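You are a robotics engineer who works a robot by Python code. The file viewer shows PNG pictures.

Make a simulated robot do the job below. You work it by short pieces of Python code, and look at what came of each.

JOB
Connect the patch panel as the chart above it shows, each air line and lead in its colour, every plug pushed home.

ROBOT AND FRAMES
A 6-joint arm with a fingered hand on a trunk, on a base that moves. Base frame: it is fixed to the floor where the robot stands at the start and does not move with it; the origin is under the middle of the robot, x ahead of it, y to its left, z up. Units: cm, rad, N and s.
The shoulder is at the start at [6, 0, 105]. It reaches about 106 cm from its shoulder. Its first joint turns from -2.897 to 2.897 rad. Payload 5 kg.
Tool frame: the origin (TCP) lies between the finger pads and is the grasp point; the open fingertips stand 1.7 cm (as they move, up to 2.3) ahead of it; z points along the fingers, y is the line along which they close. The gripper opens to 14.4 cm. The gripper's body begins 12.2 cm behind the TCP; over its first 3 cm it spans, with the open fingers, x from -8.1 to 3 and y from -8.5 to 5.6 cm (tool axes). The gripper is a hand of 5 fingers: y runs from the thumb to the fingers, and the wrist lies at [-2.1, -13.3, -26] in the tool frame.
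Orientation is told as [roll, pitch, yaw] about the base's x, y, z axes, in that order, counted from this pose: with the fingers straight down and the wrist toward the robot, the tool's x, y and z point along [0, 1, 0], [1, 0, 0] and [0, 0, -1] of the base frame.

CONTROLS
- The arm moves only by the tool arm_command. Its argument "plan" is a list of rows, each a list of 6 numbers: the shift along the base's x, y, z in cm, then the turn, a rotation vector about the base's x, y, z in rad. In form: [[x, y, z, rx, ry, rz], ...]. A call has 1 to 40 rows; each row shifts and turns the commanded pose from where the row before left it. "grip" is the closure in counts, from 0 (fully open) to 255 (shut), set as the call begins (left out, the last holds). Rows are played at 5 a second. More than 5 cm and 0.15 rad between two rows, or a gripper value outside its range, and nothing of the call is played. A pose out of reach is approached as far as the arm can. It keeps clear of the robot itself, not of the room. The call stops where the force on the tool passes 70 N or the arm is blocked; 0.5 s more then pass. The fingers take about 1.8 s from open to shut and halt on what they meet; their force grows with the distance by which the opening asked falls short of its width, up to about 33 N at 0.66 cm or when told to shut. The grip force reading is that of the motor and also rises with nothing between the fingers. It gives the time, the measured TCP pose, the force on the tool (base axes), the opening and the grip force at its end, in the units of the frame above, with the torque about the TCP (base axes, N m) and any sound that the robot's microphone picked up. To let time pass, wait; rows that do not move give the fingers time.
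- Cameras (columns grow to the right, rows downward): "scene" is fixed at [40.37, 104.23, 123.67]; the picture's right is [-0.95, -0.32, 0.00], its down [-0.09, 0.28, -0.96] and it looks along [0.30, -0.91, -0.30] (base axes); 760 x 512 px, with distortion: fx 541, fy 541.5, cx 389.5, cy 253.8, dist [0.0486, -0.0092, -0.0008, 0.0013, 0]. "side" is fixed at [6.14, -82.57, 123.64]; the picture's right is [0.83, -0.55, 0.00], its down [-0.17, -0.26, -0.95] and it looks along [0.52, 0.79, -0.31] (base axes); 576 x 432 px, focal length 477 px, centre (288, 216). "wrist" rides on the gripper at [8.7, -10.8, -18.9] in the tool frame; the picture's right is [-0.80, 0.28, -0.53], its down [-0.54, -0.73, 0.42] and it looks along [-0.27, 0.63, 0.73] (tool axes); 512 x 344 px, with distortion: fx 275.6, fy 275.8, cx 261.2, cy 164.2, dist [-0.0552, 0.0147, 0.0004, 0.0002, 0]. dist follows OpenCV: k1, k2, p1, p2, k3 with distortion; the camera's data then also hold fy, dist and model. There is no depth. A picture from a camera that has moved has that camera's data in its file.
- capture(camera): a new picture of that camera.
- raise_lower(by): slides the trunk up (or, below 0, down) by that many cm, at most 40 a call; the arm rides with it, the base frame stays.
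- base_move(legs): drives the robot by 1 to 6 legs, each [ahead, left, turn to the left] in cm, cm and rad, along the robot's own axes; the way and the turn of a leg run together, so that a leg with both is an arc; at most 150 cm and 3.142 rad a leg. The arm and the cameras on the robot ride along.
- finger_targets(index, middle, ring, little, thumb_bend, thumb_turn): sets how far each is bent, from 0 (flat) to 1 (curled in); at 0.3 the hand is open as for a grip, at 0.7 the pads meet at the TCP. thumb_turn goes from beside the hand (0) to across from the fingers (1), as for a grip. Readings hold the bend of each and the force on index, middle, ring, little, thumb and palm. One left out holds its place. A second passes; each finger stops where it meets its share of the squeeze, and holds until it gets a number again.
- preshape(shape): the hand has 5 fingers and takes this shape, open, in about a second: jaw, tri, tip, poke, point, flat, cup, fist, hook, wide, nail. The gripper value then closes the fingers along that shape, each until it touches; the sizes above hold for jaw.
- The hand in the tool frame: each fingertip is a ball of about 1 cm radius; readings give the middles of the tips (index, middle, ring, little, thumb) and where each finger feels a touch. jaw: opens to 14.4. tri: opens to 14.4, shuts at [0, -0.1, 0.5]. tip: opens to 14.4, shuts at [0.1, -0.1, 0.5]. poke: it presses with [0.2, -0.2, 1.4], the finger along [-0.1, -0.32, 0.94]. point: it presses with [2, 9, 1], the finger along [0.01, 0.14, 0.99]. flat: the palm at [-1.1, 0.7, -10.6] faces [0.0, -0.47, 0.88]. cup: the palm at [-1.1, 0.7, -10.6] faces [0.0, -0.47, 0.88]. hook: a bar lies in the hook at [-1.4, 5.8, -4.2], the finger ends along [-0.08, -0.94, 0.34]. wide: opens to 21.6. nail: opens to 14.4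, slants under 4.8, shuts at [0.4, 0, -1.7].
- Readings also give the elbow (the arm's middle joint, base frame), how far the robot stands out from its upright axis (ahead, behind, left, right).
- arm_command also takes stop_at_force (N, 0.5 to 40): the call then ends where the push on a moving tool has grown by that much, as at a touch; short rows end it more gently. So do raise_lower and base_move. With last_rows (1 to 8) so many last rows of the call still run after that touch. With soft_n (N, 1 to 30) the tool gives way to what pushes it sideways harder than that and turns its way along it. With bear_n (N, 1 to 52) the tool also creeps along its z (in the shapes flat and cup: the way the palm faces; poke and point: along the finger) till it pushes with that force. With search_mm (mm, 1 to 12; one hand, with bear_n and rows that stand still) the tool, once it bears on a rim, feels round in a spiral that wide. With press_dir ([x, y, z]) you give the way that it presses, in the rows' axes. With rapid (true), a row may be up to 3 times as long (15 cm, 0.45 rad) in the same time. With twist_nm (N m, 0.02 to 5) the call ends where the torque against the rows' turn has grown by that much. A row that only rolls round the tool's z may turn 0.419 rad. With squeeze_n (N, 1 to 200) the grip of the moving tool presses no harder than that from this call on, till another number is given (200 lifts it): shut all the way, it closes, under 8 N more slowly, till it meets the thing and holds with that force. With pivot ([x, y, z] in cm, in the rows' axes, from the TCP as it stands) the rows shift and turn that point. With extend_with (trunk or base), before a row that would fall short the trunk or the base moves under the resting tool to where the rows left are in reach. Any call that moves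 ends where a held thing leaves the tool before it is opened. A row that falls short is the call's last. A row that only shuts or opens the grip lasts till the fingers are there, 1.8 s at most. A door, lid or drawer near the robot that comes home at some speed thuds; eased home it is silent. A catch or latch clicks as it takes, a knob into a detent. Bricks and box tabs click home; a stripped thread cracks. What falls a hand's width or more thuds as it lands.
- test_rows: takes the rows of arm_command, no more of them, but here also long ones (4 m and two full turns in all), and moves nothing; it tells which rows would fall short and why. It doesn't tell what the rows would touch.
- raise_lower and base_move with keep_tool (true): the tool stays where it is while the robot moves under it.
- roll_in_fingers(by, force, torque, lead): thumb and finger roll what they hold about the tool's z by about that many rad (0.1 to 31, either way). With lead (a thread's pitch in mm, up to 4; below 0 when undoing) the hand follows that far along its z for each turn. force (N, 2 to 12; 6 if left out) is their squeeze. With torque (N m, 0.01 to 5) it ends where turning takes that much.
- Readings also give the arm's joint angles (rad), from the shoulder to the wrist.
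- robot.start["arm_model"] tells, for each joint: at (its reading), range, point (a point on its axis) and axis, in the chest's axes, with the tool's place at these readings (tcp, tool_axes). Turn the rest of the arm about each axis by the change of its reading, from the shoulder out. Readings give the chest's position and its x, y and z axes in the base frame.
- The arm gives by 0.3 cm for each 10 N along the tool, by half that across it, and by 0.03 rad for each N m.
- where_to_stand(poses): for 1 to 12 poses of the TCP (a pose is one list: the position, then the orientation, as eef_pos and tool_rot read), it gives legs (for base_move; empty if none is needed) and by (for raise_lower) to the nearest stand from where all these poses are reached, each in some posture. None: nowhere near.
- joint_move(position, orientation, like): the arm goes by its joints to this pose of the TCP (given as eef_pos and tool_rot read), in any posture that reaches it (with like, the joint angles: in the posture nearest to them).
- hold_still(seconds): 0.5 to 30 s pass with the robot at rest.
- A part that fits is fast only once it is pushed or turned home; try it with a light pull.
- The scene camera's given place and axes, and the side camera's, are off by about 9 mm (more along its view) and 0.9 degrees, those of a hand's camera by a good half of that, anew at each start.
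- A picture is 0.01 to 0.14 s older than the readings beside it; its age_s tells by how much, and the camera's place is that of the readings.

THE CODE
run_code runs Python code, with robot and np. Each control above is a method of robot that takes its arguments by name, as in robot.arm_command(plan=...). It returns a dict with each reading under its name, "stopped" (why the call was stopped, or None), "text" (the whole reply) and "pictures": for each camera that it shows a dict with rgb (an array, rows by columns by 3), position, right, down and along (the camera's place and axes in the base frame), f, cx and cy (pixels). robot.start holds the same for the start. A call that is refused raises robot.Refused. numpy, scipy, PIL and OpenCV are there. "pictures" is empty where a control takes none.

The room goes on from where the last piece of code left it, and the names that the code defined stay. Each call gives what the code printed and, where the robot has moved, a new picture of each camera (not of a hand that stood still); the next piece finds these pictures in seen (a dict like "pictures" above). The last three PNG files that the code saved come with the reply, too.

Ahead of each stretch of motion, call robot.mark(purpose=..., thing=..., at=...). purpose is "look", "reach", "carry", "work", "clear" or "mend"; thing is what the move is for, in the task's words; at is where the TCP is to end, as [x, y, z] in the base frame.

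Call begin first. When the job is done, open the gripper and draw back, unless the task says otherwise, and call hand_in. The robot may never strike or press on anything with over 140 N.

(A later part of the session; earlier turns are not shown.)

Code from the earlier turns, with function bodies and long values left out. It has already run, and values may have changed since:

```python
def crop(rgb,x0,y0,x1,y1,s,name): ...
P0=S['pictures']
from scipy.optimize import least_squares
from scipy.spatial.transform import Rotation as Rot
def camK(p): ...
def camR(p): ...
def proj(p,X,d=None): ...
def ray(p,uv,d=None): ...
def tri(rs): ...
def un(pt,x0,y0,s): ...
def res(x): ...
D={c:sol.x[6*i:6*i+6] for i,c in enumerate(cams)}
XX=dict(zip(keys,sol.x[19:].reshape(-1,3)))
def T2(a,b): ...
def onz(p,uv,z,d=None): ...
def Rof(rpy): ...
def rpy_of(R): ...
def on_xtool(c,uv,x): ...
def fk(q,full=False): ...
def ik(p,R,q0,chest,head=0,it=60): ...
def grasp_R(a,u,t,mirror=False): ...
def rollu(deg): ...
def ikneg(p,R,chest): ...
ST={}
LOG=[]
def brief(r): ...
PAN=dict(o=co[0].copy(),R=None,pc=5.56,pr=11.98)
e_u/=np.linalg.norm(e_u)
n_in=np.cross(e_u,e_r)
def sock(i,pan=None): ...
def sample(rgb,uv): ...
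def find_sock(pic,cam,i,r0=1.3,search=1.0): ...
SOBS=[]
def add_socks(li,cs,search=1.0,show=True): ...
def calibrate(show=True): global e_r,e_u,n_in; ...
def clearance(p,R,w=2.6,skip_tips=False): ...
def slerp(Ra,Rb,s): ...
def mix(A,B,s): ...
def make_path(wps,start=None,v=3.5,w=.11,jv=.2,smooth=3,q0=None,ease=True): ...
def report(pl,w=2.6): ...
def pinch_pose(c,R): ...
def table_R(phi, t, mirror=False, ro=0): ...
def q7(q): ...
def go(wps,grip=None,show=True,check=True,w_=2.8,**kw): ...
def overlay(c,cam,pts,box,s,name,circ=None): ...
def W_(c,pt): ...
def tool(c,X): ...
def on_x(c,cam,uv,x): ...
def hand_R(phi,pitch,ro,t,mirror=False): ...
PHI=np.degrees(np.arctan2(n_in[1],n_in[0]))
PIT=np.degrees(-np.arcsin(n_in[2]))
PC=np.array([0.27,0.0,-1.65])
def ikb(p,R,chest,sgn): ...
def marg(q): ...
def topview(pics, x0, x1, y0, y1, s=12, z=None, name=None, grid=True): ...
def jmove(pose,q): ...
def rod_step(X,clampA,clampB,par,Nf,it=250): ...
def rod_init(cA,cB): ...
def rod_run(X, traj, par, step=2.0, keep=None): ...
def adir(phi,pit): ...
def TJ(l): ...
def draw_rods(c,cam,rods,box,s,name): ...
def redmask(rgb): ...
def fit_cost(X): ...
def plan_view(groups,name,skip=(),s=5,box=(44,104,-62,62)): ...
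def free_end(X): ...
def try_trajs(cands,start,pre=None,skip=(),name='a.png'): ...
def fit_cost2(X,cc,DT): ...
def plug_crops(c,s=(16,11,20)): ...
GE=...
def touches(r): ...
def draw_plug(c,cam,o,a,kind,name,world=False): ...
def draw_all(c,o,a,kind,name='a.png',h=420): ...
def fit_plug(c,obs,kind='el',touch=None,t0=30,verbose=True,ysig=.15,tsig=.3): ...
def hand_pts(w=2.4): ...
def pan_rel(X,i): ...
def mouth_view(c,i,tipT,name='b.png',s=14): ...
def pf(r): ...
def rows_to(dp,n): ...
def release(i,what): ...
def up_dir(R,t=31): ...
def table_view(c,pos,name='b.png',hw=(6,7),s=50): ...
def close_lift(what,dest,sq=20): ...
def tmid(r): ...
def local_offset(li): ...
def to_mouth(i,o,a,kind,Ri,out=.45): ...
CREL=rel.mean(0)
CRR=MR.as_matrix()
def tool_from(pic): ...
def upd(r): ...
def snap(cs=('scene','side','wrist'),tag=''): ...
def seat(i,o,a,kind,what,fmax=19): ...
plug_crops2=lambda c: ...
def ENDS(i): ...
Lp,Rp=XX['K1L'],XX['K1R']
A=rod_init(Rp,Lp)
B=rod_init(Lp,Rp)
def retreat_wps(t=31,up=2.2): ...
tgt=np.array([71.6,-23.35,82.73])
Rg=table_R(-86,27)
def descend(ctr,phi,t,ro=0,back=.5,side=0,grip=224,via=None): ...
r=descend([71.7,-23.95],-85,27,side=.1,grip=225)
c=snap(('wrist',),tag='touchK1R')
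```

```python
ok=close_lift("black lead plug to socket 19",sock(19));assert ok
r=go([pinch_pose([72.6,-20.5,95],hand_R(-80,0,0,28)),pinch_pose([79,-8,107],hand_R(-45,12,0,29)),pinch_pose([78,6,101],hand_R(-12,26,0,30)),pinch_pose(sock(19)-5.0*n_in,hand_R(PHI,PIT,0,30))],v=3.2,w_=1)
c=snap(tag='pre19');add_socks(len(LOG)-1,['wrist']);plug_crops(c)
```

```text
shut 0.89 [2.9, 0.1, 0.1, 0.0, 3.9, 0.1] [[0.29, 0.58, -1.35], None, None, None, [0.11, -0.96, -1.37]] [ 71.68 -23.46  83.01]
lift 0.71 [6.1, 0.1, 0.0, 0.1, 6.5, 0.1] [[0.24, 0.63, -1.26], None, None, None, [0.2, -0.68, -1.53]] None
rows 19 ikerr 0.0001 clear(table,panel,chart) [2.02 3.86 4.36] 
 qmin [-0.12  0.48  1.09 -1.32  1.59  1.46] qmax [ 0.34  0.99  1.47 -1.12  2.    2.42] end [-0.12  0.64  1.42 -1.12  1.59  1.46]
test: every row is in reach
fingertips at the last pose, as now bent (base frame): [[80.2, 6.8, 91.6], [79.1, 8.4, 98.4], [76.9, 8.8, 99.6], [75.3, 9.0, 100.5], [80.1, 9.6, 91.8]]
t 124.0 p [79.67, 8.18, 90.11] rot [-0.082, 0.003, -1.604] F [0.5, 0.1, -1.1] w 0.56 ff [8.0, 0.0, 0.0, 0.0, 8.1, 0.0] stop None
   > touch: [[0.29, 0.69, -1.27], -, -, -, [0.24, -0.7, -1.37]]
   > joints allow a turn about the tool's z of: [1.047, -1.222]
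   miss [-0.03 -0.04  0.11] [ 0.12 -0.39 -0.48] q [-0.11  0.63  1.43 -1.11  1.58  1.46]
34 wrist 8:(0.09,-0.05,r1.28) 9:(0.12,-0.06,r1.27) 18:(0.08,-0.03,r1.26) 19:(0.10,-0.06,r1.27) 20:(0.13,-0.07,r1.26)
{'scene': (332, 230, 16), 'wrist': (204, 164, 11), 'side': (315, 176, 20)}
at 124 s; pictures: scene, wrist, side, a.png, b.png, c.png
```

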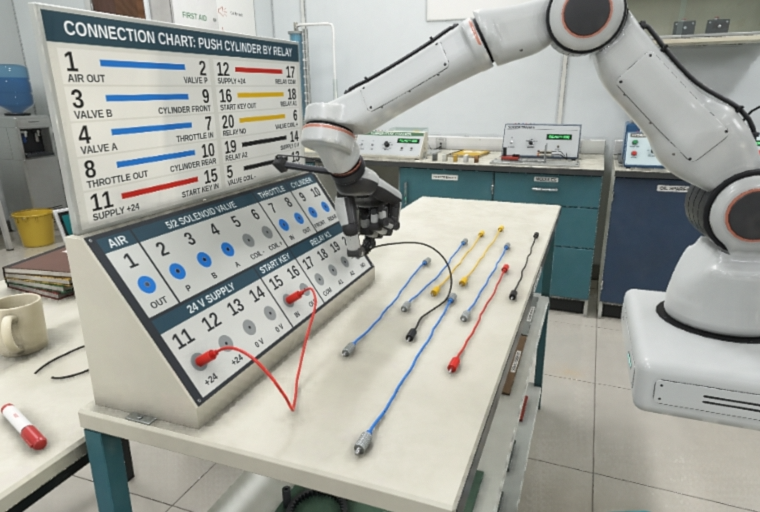

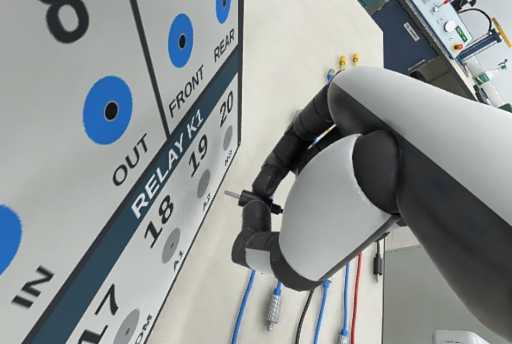

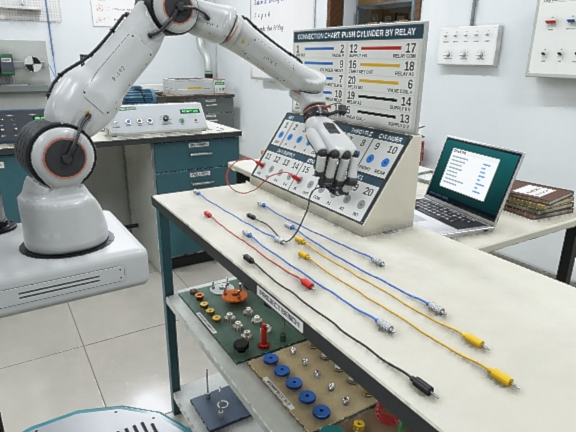

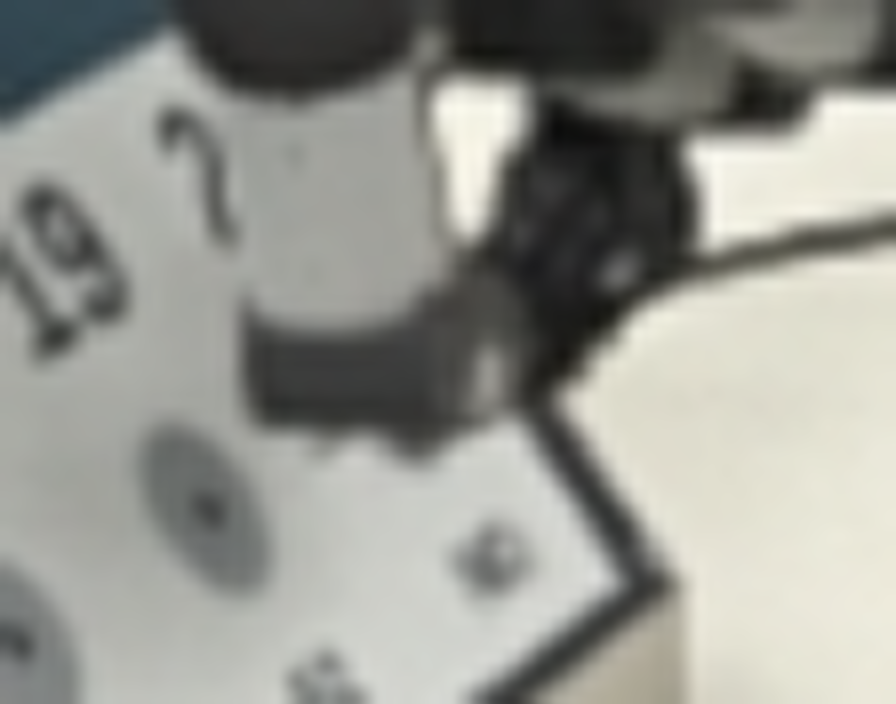

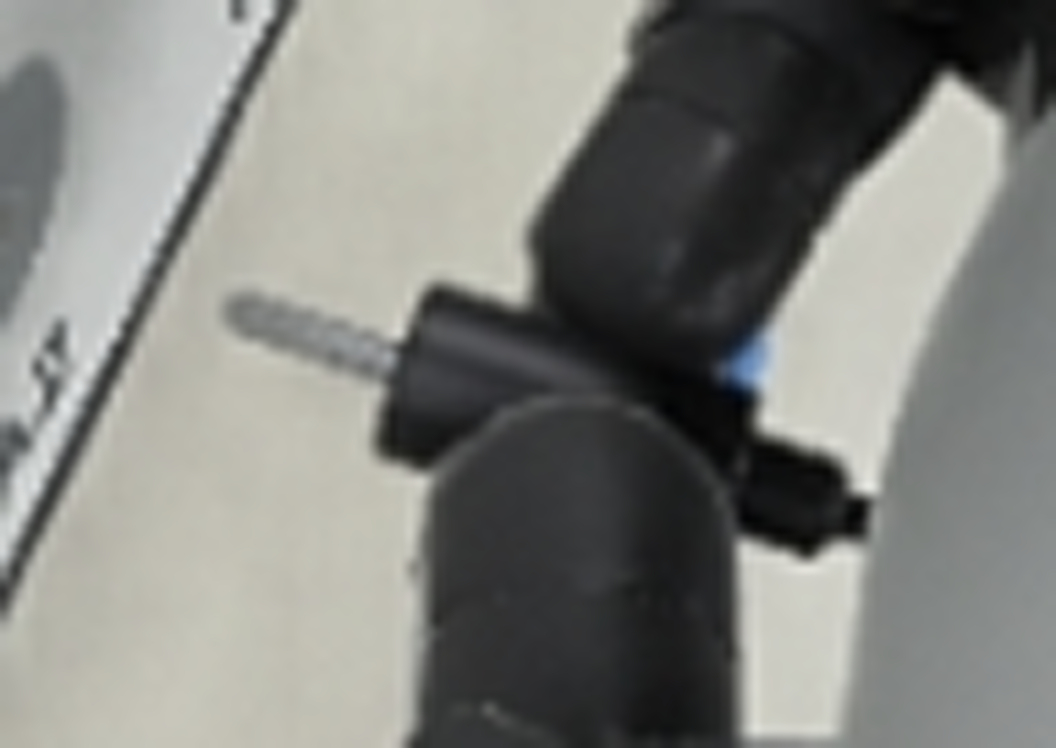

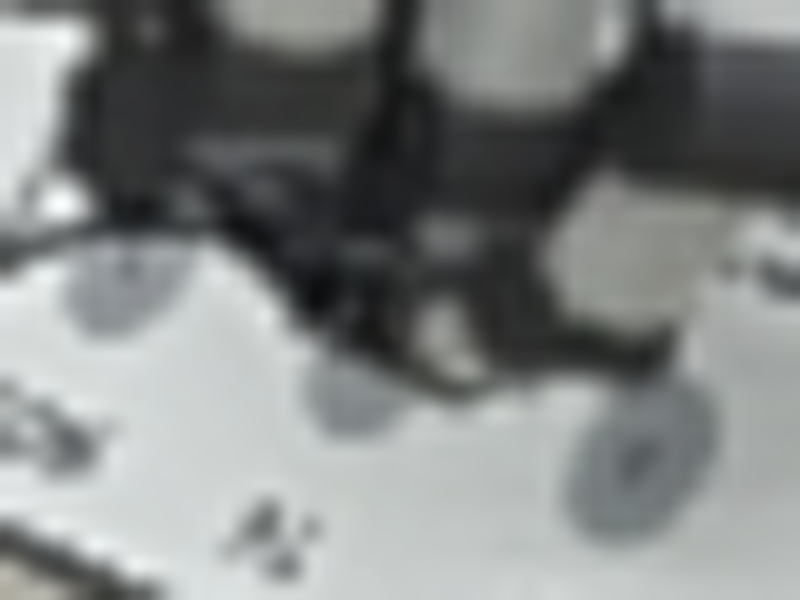

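```python
def tmid(c):
    t=c['touch'];return (np.array(t[0])+np.array(t[4]))/2+np.array([-.1,0,.2])
obs=[('wrist','tip',(223,306),.3),('wrist','front',(400,368),.4),('wrist','rear',(738,478),.6),('wrist','r',(450,285),.3),('wrist','r',(395,460),.3),('wrist','r',(745,392),.4),('wrist','rr',(800,447),.3),('wrist','rr',(780,545),.3),
 ('scene','tip',(315,447),1),('scene','r',(435,458),.6),('scene','r',(570,392),.8),('side','r',(330,342),.5),('side','r',(440,398),.5)]
o,a=fit_plug(c,obs,touch=tmid(c),t0=25);draw_all(c,o,a,'el',h=300)
Ri=hand_R(PHI,PIT,0,29)
c,tipT=to_mouth(19,o,a,'el',Ri,out=.5)
```

```text
centre [ 0.53 -0.09 -0.98] t 22.5 yaw -2.1 tip [ 2.98 -0.19  0.03] sd [0.03 0.03 0.05 2.63 1.63] cost 10.0
home clearance (array([7.43, 0.71, 1.23]), (np.int64(0), np.int64(2), np.int64(56))) misalign 6.7
tip [0.03 0.12 0.34] None [-0.3, 0.0, -0.2]
(198, 165, 12)
at 125 s; pictures: scene, wrist, side, a.png, b.png
```

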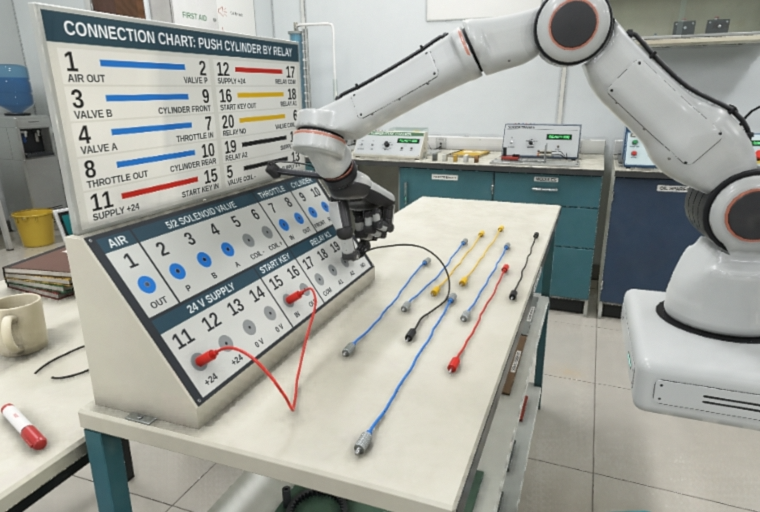

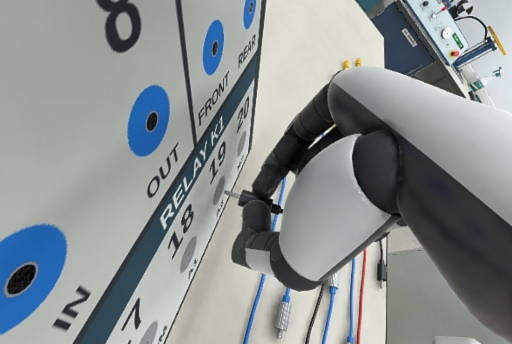

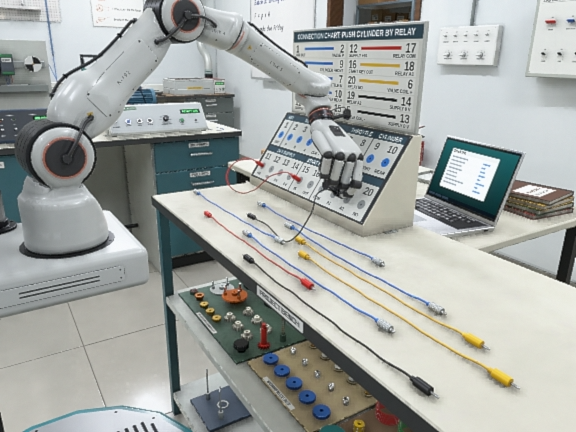

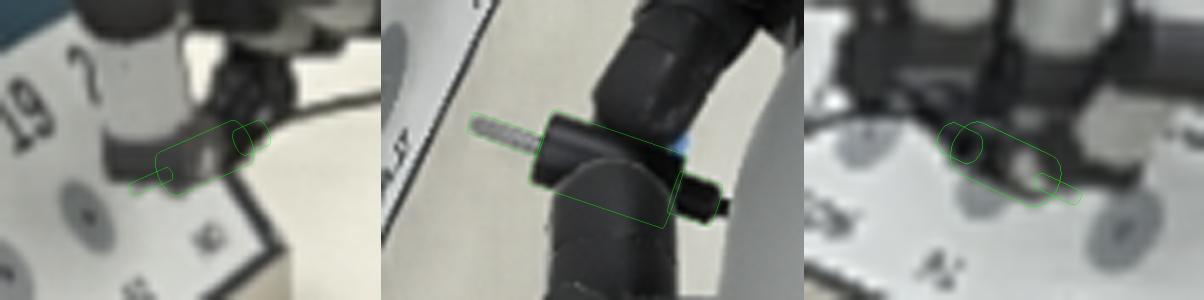

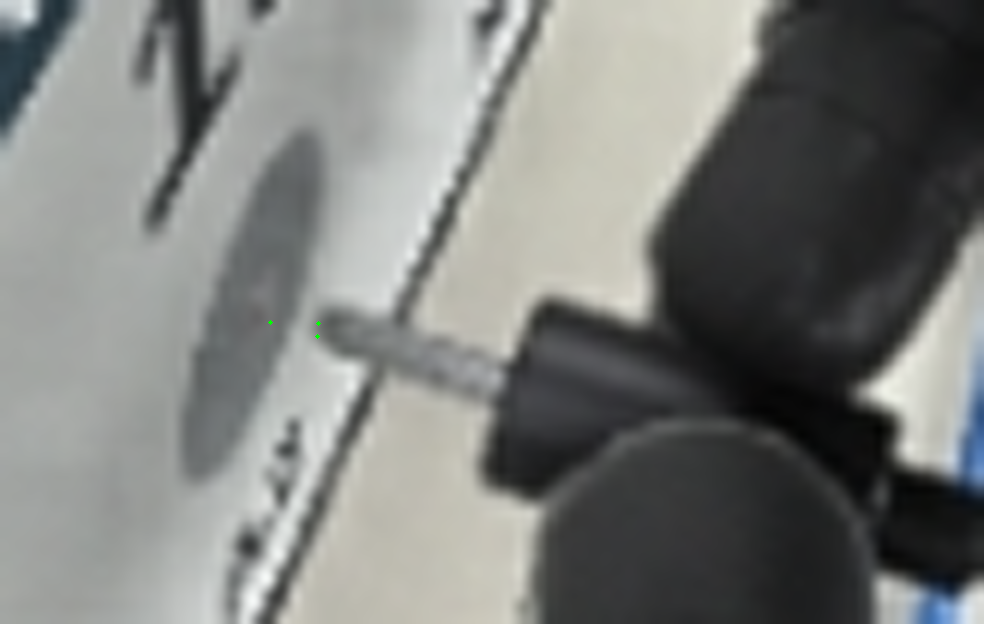

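```python
def heard(r):return [l for l in r['text'].split('\n') if l.startswith('heard')]
def seat(i,o,a,kind,what,tip0,extra=.85,bias=.14,fmax=26):
    # tip0: where the pin tip stands, in the socket's axes (right, up, out)
    g=GE[kind];R=ST['R'];aw=R@a;Pn=PAN['R']
    robot.mark(purpose="work",thing=what,at=[float(x) for x in sock(i)-g['front']*n_in-R@o])
    tip0=np.array(tip0,float);dep=.35
    r=upd(robot.arm_command(plan=rows_to(-(Pn[:,:2]@tip0[:2])+n_in*(tip0[2]-.15),2)+rows_to(n_in*(.15+dep),3),stop_at_force=8,grip=255,squeeze_n=200))
    print('entered: tip',pan_rel(W_(ST,o+a*g['tip']),i),'F',pf(r),r['stopped'])
    if r['stopped']:return False,r
    lat=aw*g['tip'];lat=lat-n_in*(lat@n_in)
    side=-R[:,1];side=side-n_in*(side@n_in);u=up_dir(R);u=u-n_in*(u@n_in)
    rest=g['tip']-g['front']-dep
    r=upd(robot.arm_command(plan=rows_to(lat+n_in*.25,2)+rows_to(n_in*(rest-.25+extra)+side*bias-u*.12,8)+[[0]*6]*2,stop_at_force=fmax));brief(r)
    print('centre',pan_rel(W_(ST,o),i),'F',pf(r));return bool(heard(r)),r
ok,r=seat(19,o,a,'el',"black lead plug into socket 19",[0,0,.48]);print(ok)
c=snap(('wrist',),tag='home19');mouth_view(c,19,tipT,s=8)
```

```text
entered: tip [ 0.05  0.1  -0.26] F [-0.16 -0.54  1.82] None
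t 129.0 p [82.66, 8.02, 88.4] rot [-0.105, -0.007, -1.595] F [-14.7, -1.1, 11.7] w 0.45 ff [32.5, 0.0, 0.1, 0.1, 30.5, 0.1] stop None
   > mean force: [-14.73, -1.04, 12.27]
   > touch: [[0.37, 0.71, -0.97], -, -, -, [0.2, -0.56, -1.07]]
   > joints allow a turn about the tool's z of: [0.698, -1.222]
   > heard: snap
centre [0.01 0.08 0.92] F [ 1.4   1.61 19.08]
True
(198, 165, 8)
at 129 s; pictures: scene, wrist, side, b.png
```

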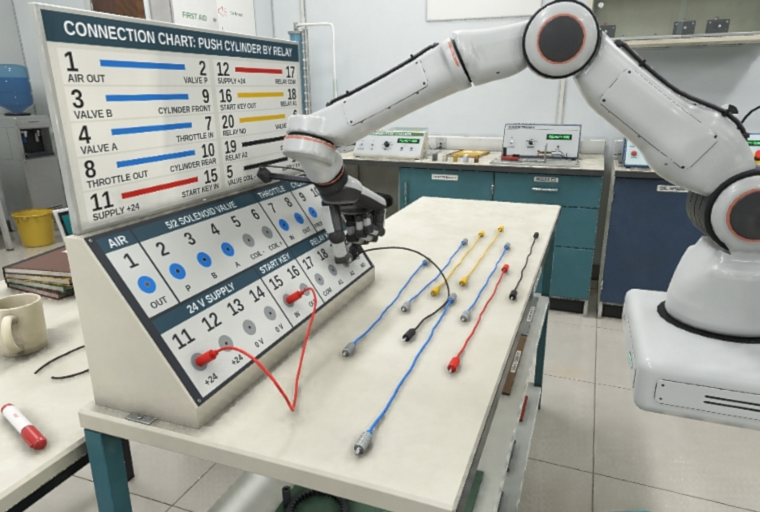

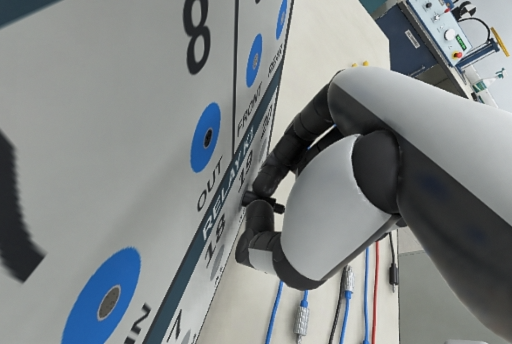

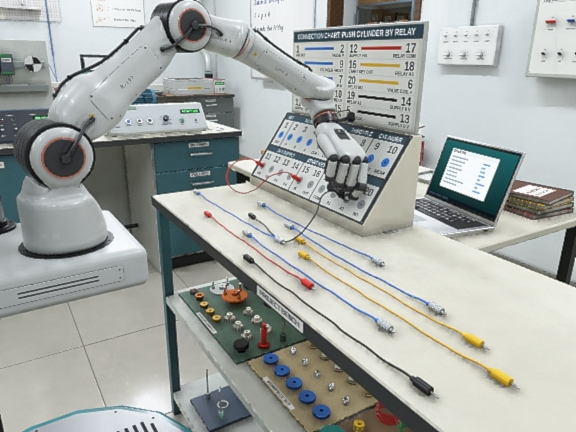

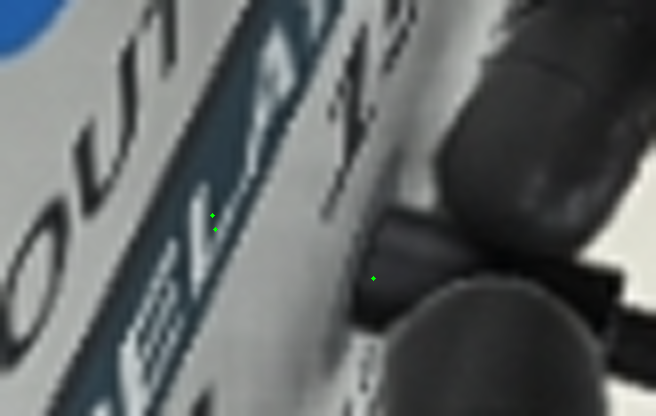

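```python
def pull_check(r,bias=.14):
    F=pf(r);side=-ST['R'][:,1];side=side-n_in*(side@n_in)
    r=upd(robot.arm_command(plan=rows_to(-n_in*(F[2]/27+.1)-side*bias*.7,3)+[[0]*6]*2));print('pull',pf(r),heard(r));return r
r=pull_check(r)
c=snap(tag='pull19');mouth_view(c,19,tipT,s=6)
topview([(c['scene'],'scene'),(c['side'],'side')],59,72,14,33,s=30,name='a.png');overlay(c,'scene',[],(385,300,455,355),12,'c.png');
```

```text
pull [-1.34  1.59 -1.7 ] []
(198, 165, 6)
at 130 s; pictures: scene, wrist, side, b.png, a.png, c.png
```

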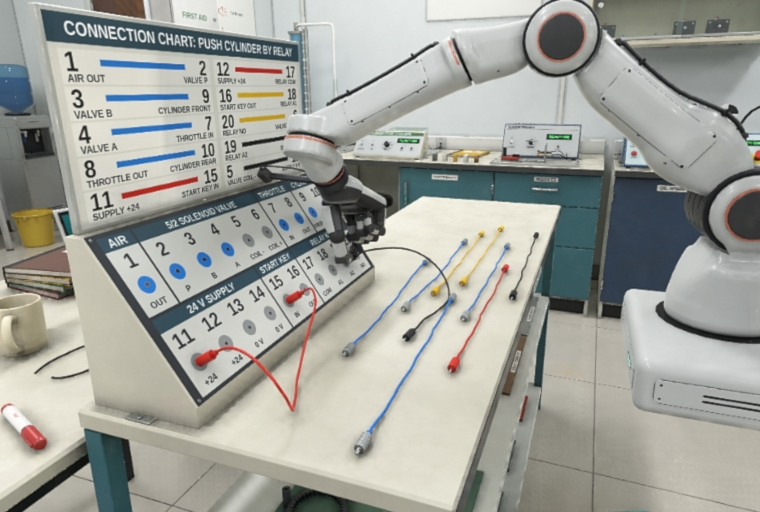

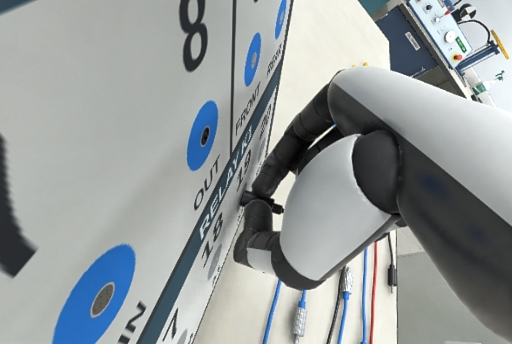

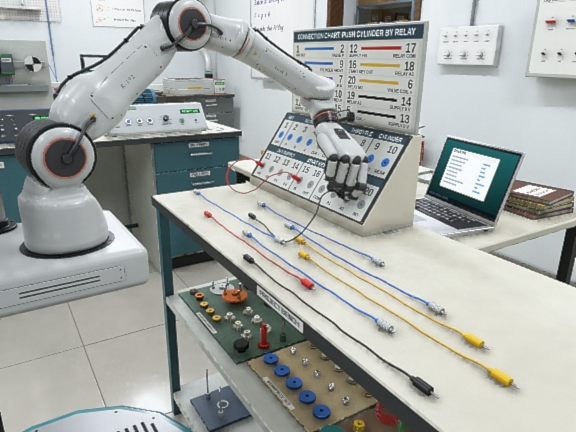

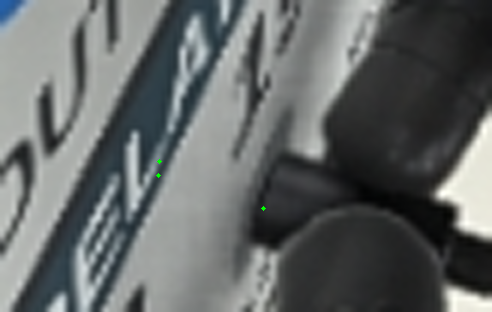

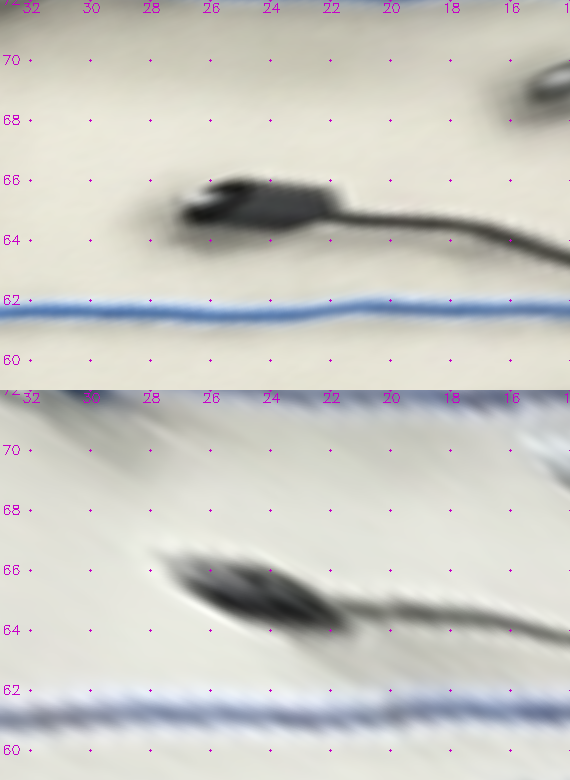

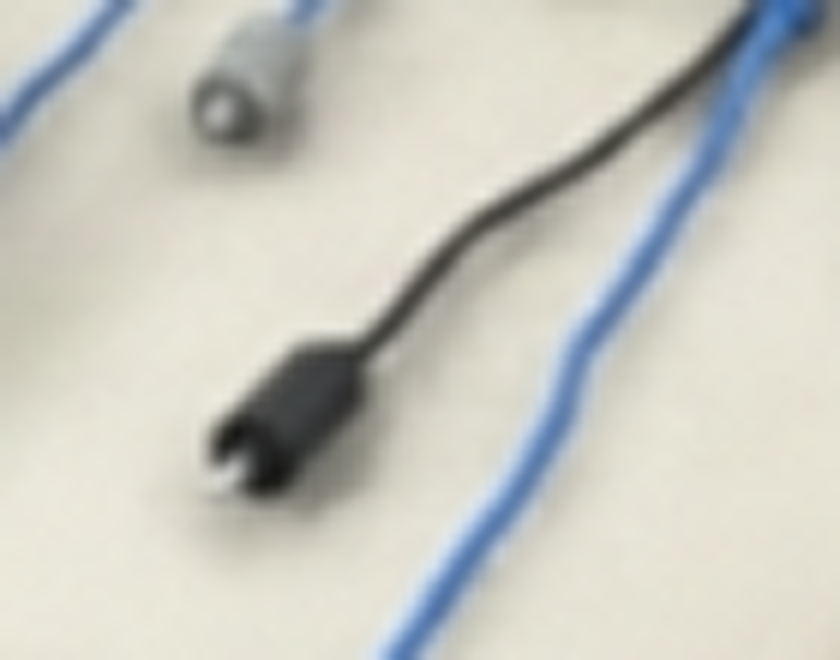

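```python
tgt=np.array([65.3,23.9,82.73]);Rg=table_R(80,29,ro=-3)
for mid in ([pinch_pose([73,13,101],hand_R(20,32,-10,30)),pinch_pose([67,22,97],hand_R(60,22,-15,30))],[pinch_pose([73,13,101],hand_R(20,32,0,30)),pinch_pose([67,22,96],hand_R(62,12,-3,30))],[pinch_pose([73,13,101],hand_R(25,35,-20,30)),pinch_pose([67,22,97],hand_R(70,25,-20,30))]):
    pl=make_path(retreat_wps()+mid+[pinch_pose(tgt+[0,0,6],Rg),pinch_pose(tgt+[0,0,1.6],Rg)]);report(pl,2)
```

```text
rows 27 ikerr 0.0001 clear(table,panel,chart) [1.22 0.49 0.63] 
 qmin [-0.18 -0.05  1.23 -1.16  0.21 -1.89] qmax [0.06 0.75 2.48 2.05 1.72 1.39] end [ 0.06  0.19  2.48  2.05  0.46 -1.89]
rows 29 ikerr 0.0001 clear(table,panel,chart) [1.22 0.49 0.63] 
 qmin [-0.22 -0.11  1.23 -1.16  0.12 -1.89] qmax [0.06 0.75 2.48 2.05 1.72 1.39] end [ 0.06  0.19  2.48  2.05  0.46 -1.89]
rows 27 ikerr 0.0001 clear(table,panel,chart) [1.22 0.49 0.63] 
 qmin [-0.14 -0.02  1.23 -1.16  0.25 -1.89] qmax [0.06 0.75 2.48 2.05 1.72 1.39] end [ 0.06  0.19  2.48  2.05  0.46 -1.89]
at 130 s; pictures: none, as the robot has not moved
```

```python
release(19,"black lead plug in socket 19")
robot.mark(purpose="reach",thing="black lead, left plug",at=[65.3,24.4,81.6])
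r=go(retreat_wps(up=1.8)+mid+[pinch_pose(tgt+[0,0,6],Rg),pinch_pose(tgt+[0,0,1.6],Rg)],w_=2,grip=220)
c=snap(tag='preK1L');table_view(c,tgt,hw=(5,6));print(W_(c,PC))
```

```text
open 2.29 [0.1, 0.0, 0.0, 0.0, 0.0, 0.1] [-0.3, -0.7, 0.0]
rows 27 ikerr 0.0001 clear(table,panel,chart) [1.22 0.45 0.86] 
 qmin [-0.14 -0.02  1.25 -1.16  0.25 -1.89] qmax [0.06 0.76 2.48 2.05 1.71 1.39] end [ 0.06  0.19  2.48  2.05  0.46 -1.89]
test: every row is in reach
fingertips at the last pose, as now bent (base frame): [[67.3, 23.7, 84.2], [64.2, 20.3, 88.1], [63.3, 17.6, 88.2], [62.8, 15.9, 88.2], [63.0, 24.3, 84.6]]
t 138.4 p [65.23, 24.68, 82.75] rot [0.504, 0.056, -0.169] F [0.7, 0.3, -0.4] w 1.95 ff [0.0, 0.0, 0.0, 0.1, 0.1, 0.1] stop None
   > joints allow a turn about the tool's z of: [0.349, -1.571]
   miss [-0.18  0.04 -0.07] [-0.05  0.22  0.25] q [ 0.06  0.19  2.48  2.03  0.45 -1.88]
[65.13 23.95 84.26]
at 138 s; pictures: scene, wrist, side, b.png
```

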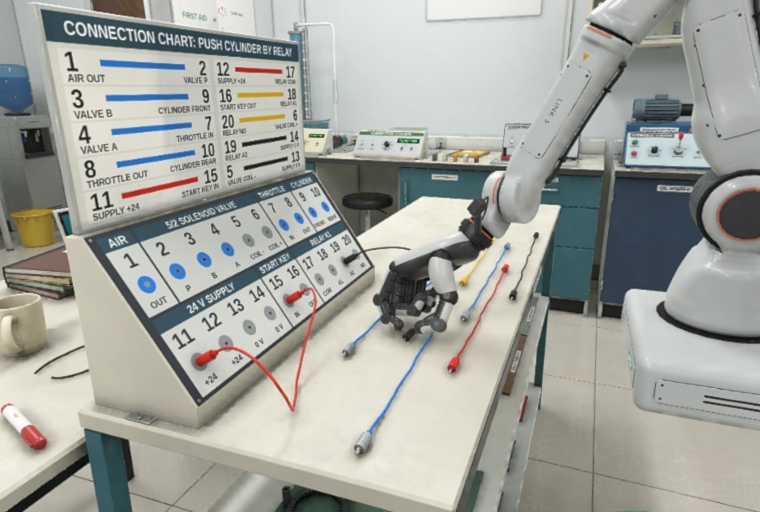

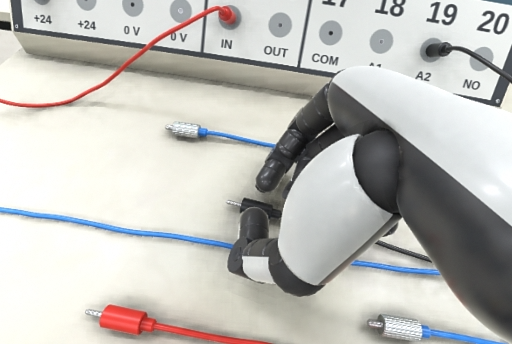

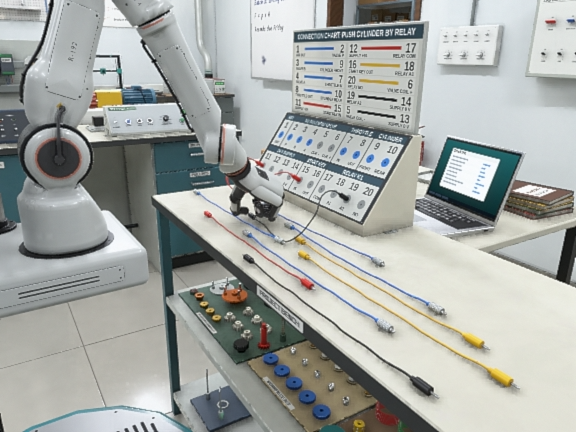

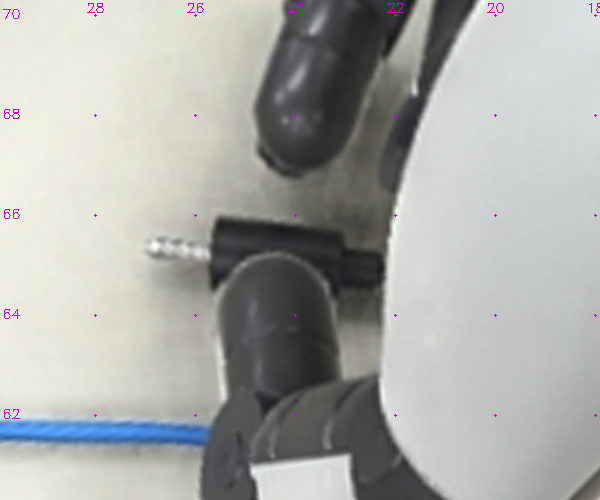

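```python
r=descend([65.1,24.35],83.5,29,ro=-2.5,grip=222)
c=snap(('wrist',),tag='touchK1L');table_view(c,tgt,hw=(4,5));
```

```text
down [-0.04  0.13  0.19] [0.5, 0.6, -1.0] [0.0, 0.0, 0.1, 0.0, 0.1, 0.1] None
bear [65.08 23.9  83.24] [1.2, 0.2, 2.4] [2.3, 0.0, 0.1, 0.1, 0.1, 0.0] [[-0.45, 2.43, -0.79], None, None, None, None]
at 141 s; pictures: scene, wrist, side, b.png
```

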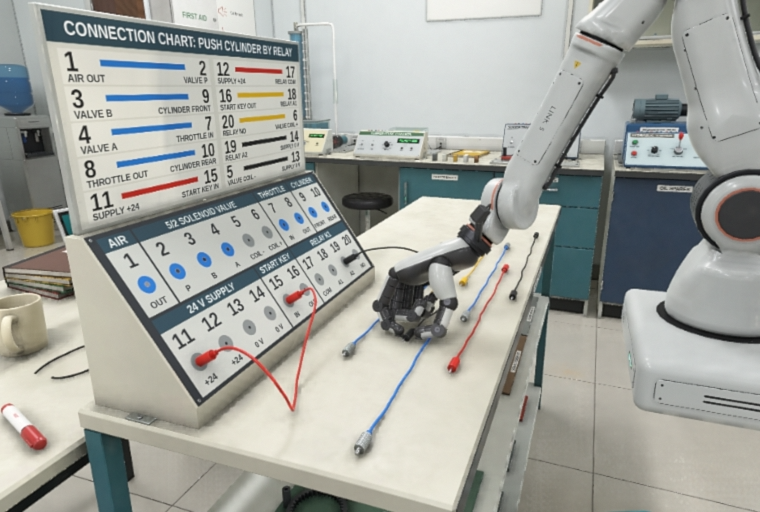

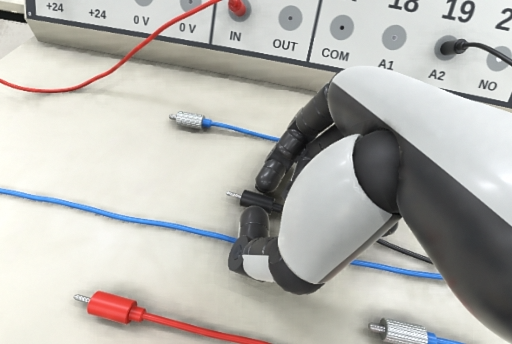

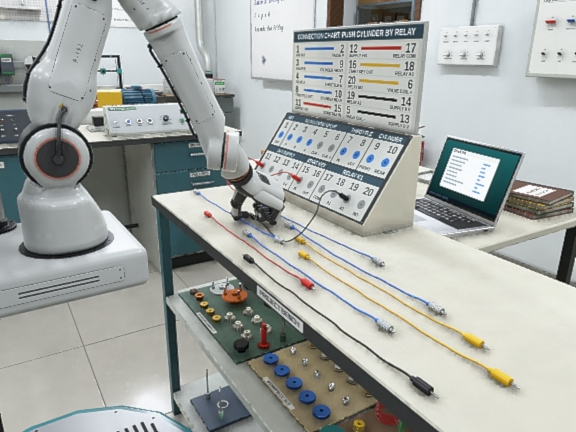

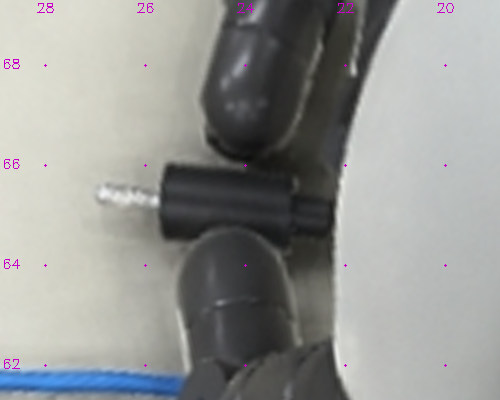

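```python
Rn=table_R(83.5,29,ro=-.7);rv=Rot.from_matrix(Rn@table_R(83.5,29,ro=-2.5).T).as_rotvec()/2
r=upd(robot.arm_command(plan=[[0,0,0,*map(float,rv)]]*2,bear_n=3,press_dir=[0,0,-1],pivot=[float(x) for x in ST['R']@PC]));print(W_(ST,PC),r['finger forces'],r.get('touch'))
ok=close_lift("black lead plug to socket 14",sock(14));assert ok
r=go([pinch_pose([65.5,24.5,91],hand_R(82,3,-3,29)),pinch_pose([68,28,101],hand_R(68,25,-20,29)),pinch_pose([75,34,103],hand_R(22,35,-15,29)),pinch_pose(sock(14)-6.5*n_in+3*e_u,hand_R(PHI,PIT,3,29)),pinch_pose(sock(14)-5.3*n_in,hand_R(PHI,PIT,3,29))],v=3.2,w_=1)
c=snap(tag='pre14');add_socks(len(LOG)-1,['wrist']);plug_crops(c)
```

```text
[65.01 23.88 83.11] [2.0, 0.1, 0.0, 0.0, 0.0, 0.0] [[-0.32, 1.44, -0.66], None, None, None, None]
shut 0.79 [7.6, 0.0, 0.0, 0.1, 6.8, 0.0] [[0.39, 0.6, -1.42], None, None, None, [0.18, -0.85, -1.48]] [64.98 23.87 83.04]
lift 0.7 [7.4, 0.1, 0.0, 0.0, 7.6, 0.0] [[0.35, 0.48, -1.39], None, None, None, [0.18, -0.82, -1.46]] None
rows 27 ikerr 0.0001 clear(table,panel,chart) [1.99 4.14 4.38] 
 qmin [-0.52 -0.05  0.83 -1.34  0.27 -1.92] qmax [0.09 0.97 2.49 1.96 2.23 1.33] end [-0.52  0.97  0.87 -1.3   2.17  1.33]
test: every row is in reach
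fingertips at the last pose, as now bent (base frame): [[80.7, 35.0, 91.8], [79.7, 36.8, 98.6], [77.4, 37.1, 99.8], [75.8, 37.2, 100.7], [80.5, 37.8, 91.9]]
t 151.1 p [80.11, 36.1, 90.13] rot [-0.11, -0.048, -1.558] F [0.1, 0.5, 0.0] w 0.55 ff [7.9, 0.1, 0.0, 0.0, 7.9, 0.0] stop None
   > touch: [[0.42, 0.49, -1.3], -, -, -, [0.35, -0.72, -1.44]]
   > joints allow a turn about the tool's z of: [0.175, -1.745]
   miss [0.17 0.07 0.08] [-0.25  0.21  0.51] q [-0.53  0.97  0.87 -1.31  2.17  1.32]
40 wrist 3:(-0.20,0.26,r1.24) 4:(-0.32,0.26,r1.23) 12:(-0.07,0.52,r1.24) 13:(-0.20,0.54,r1.24) 14:(-0.31,0.55,r1.24) 15:(-0.45,0.54,r1.28)
{'scene': (260, 279, 16), 'wrist': (204, 164, 11), 'side': (258, 154, 20)}
at 151 s; pictures: scene, wrist, side, a.png, b.png, c.png
```

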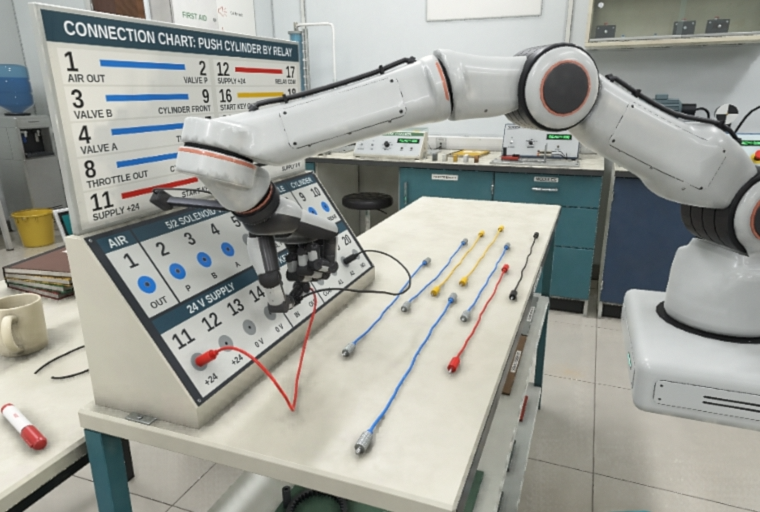

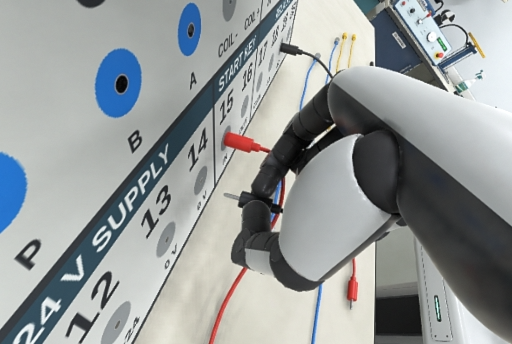

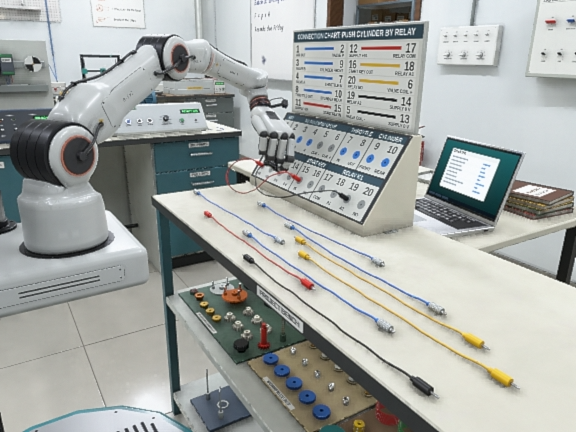

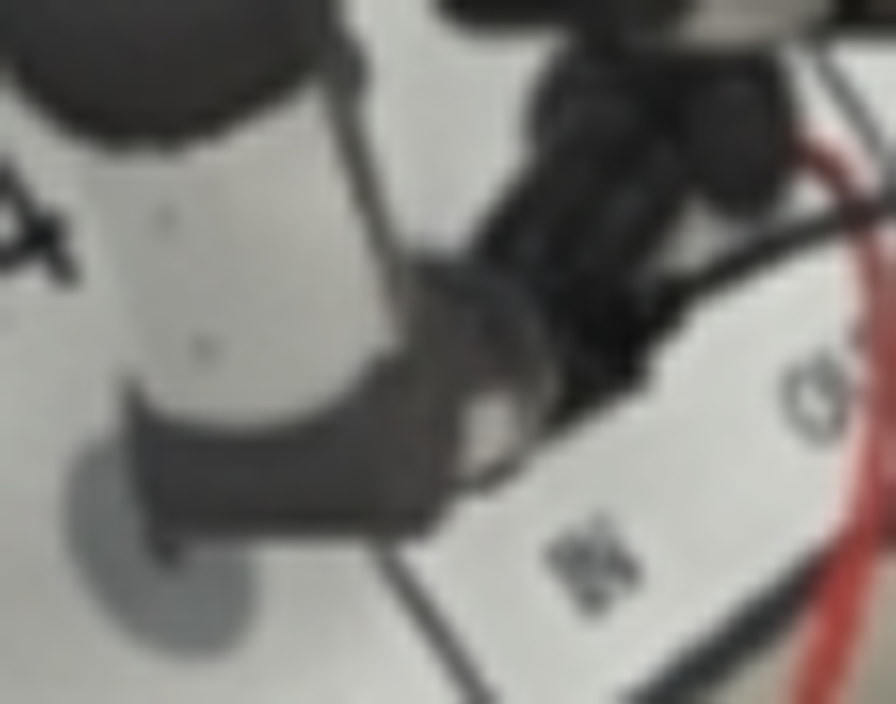

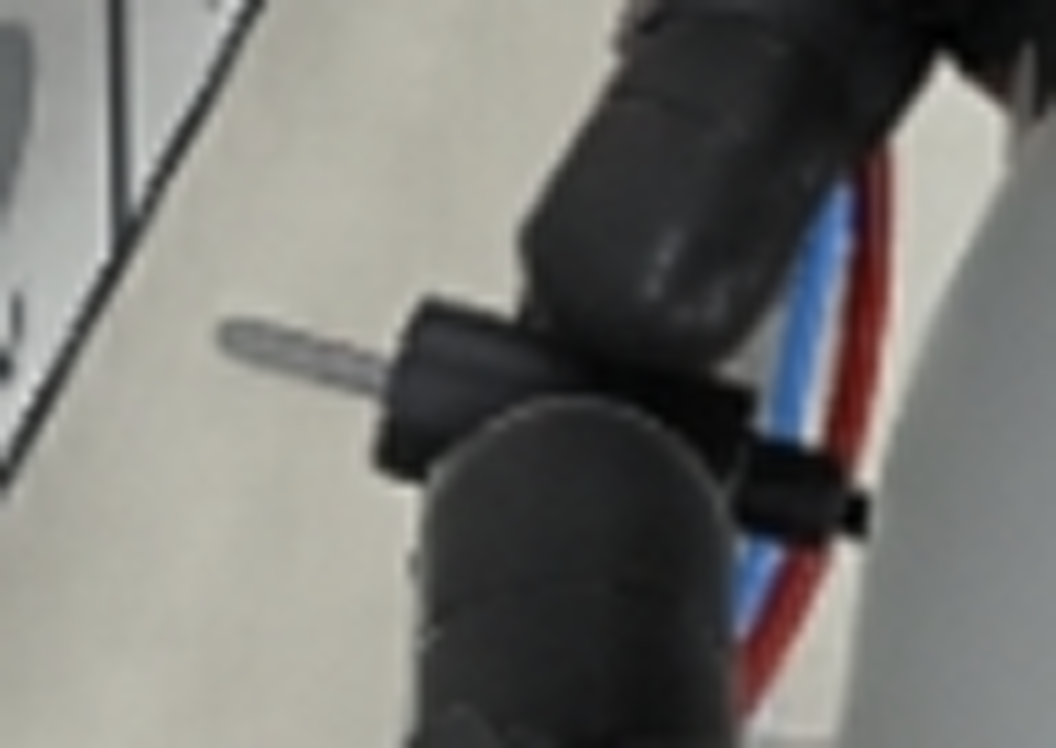

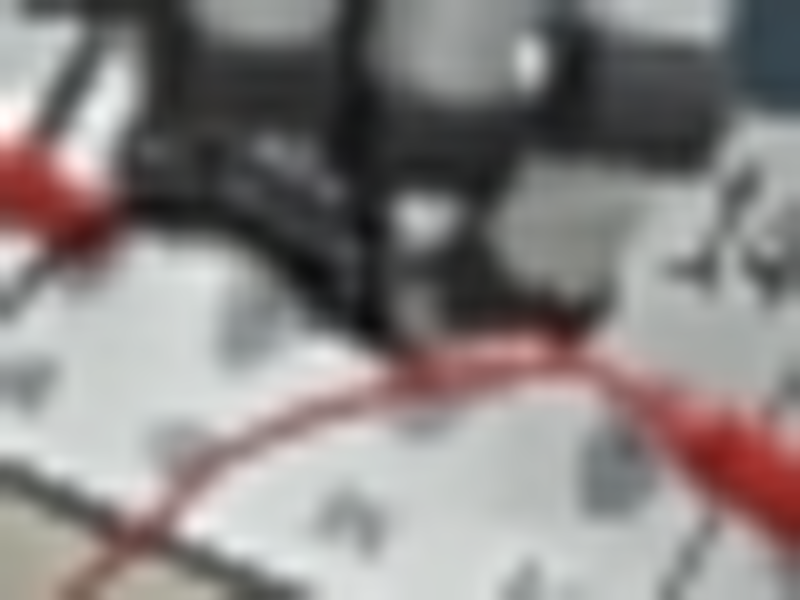

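```python
def fix_pose(c,li=None):
    li=len(LOG)-1 if li is None else li
    ob=[(i,uv) for l,cm,i,uv in SOBS if l==li and cm=='wrist']
    if len(ob)<2:print('no fix');return
    pic=c['wrist'];X=np.array([sock(i) for i,_ in ob]);U=np.array([u for _,u in ob]);p0_,R0_=c['p'].copy(),c['R'].copy()
    def mk(x):
        R=Rot.from_rotvec(x[3:]).as_matrix()@R0_;p=p0_+x[:3];Rc=R@CRR
        return dict(pic,position=p+R@CREL,right=Rc[:,0],down=Rc[:,1],along=Rc[:,2]),p,R
    f=lambda x:np.r_[((proj(mk(x)[0],X,D['wrist'])-U)/.25).ravel(),x[:3]/.1,x[3:]/.0015]
    s=least_squares(f,np.zeros(6),loss='soft_l1');c['wrist'],c['p'],c['R']=mk(s.x);ST['p'],ST['R']=c['p'].copy(),c['R'].copy()
    print('pose fix',s.x[:3]@PAN['R'],s.x[3:]*57.3,'cost %.1f n %d'%(s.cost,len(ob)))
fix_pose(c)
obs=[('wrist','tip',(215,333),.3),('wrist','front',(392,385),.4),('wrist','rear',(738,480),.6),('wrist','r',(440,298),.3),('wrist','r',(392,475),.3),('wrist','r',(745,390),.4),('wrist','rr',(800,447),.3),('wrist','rr',(790,542),.3),
 ('scene','rel',(672,300),1),('scene','r',(550,445),.5),('scene','r',(625,400),.5),('side','r',(320,325),.5),('side','r',(375,358),.5)]
o,a=fit_plug(c,obs,touch=tmid(c),t0=26);draw_all(c,o,a,'el',h=300)
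Ri=hand_R(PHI,PIT,3,30)
def neigh(p,R,plugged,w=.7):
    Hh=hand_pts(w);X=p+Hh[:,:3]@R.T;out=[]
    for j in plugged:
        L=pan_rel(X,j);best=(9,0)
        for z0,z1,rr in ((0,2.6,.7),(2.6,3.4,.4),(3.4,5,.2)):
            dz=np.maximum(0,np.maximum(z0-L[:,2],L[:,2]-z1));dr=np.maximum(0,np.hypot(L[:,0],L[:,1])-rr);d=np.hypot(dz,dr)-Hh[:,3]
            best=min(best,(round(float(d.min()),2),int(d.argmin())))
        if best[0]<1.5:out.append((j,best))
    return out
PLUG=[11,15,19]
ph=sock(14)-1.31*n_in-Ri@o;print(neigh(ph,Ri,PLUG),neigh(ph,Ri,PLUG,2.1))
c,tipT=to_mouth(14,o,a,'el',Ri,out=.5)
```

```text
pose fix [ 0.03 -0.13  0.16] [ 0.01  0.01 -0.02] cost 1.6 n 6
centre [ 0.53 -0.17 -0.99] t 24.5 yaw -4.3 tip [ 2.94 -0.37  0.1 ] sd [0.02 0.03 0.06 3.19 1.95] cost 11.5
[(15, (0.31, 3))] [(15, (-0.11, 3))]
home clearance (array([7.54, 0.72, 1.91]), (np.int64(10), np.int64(2), np.int64(56))) misalign 6.8
tip [-0.03  0.05  0.45] None [-0.5, -0.3, 0.0]
(197, 167, 12)
at 152 s; pictures: scene, wrist, side, a.png, b.png
```

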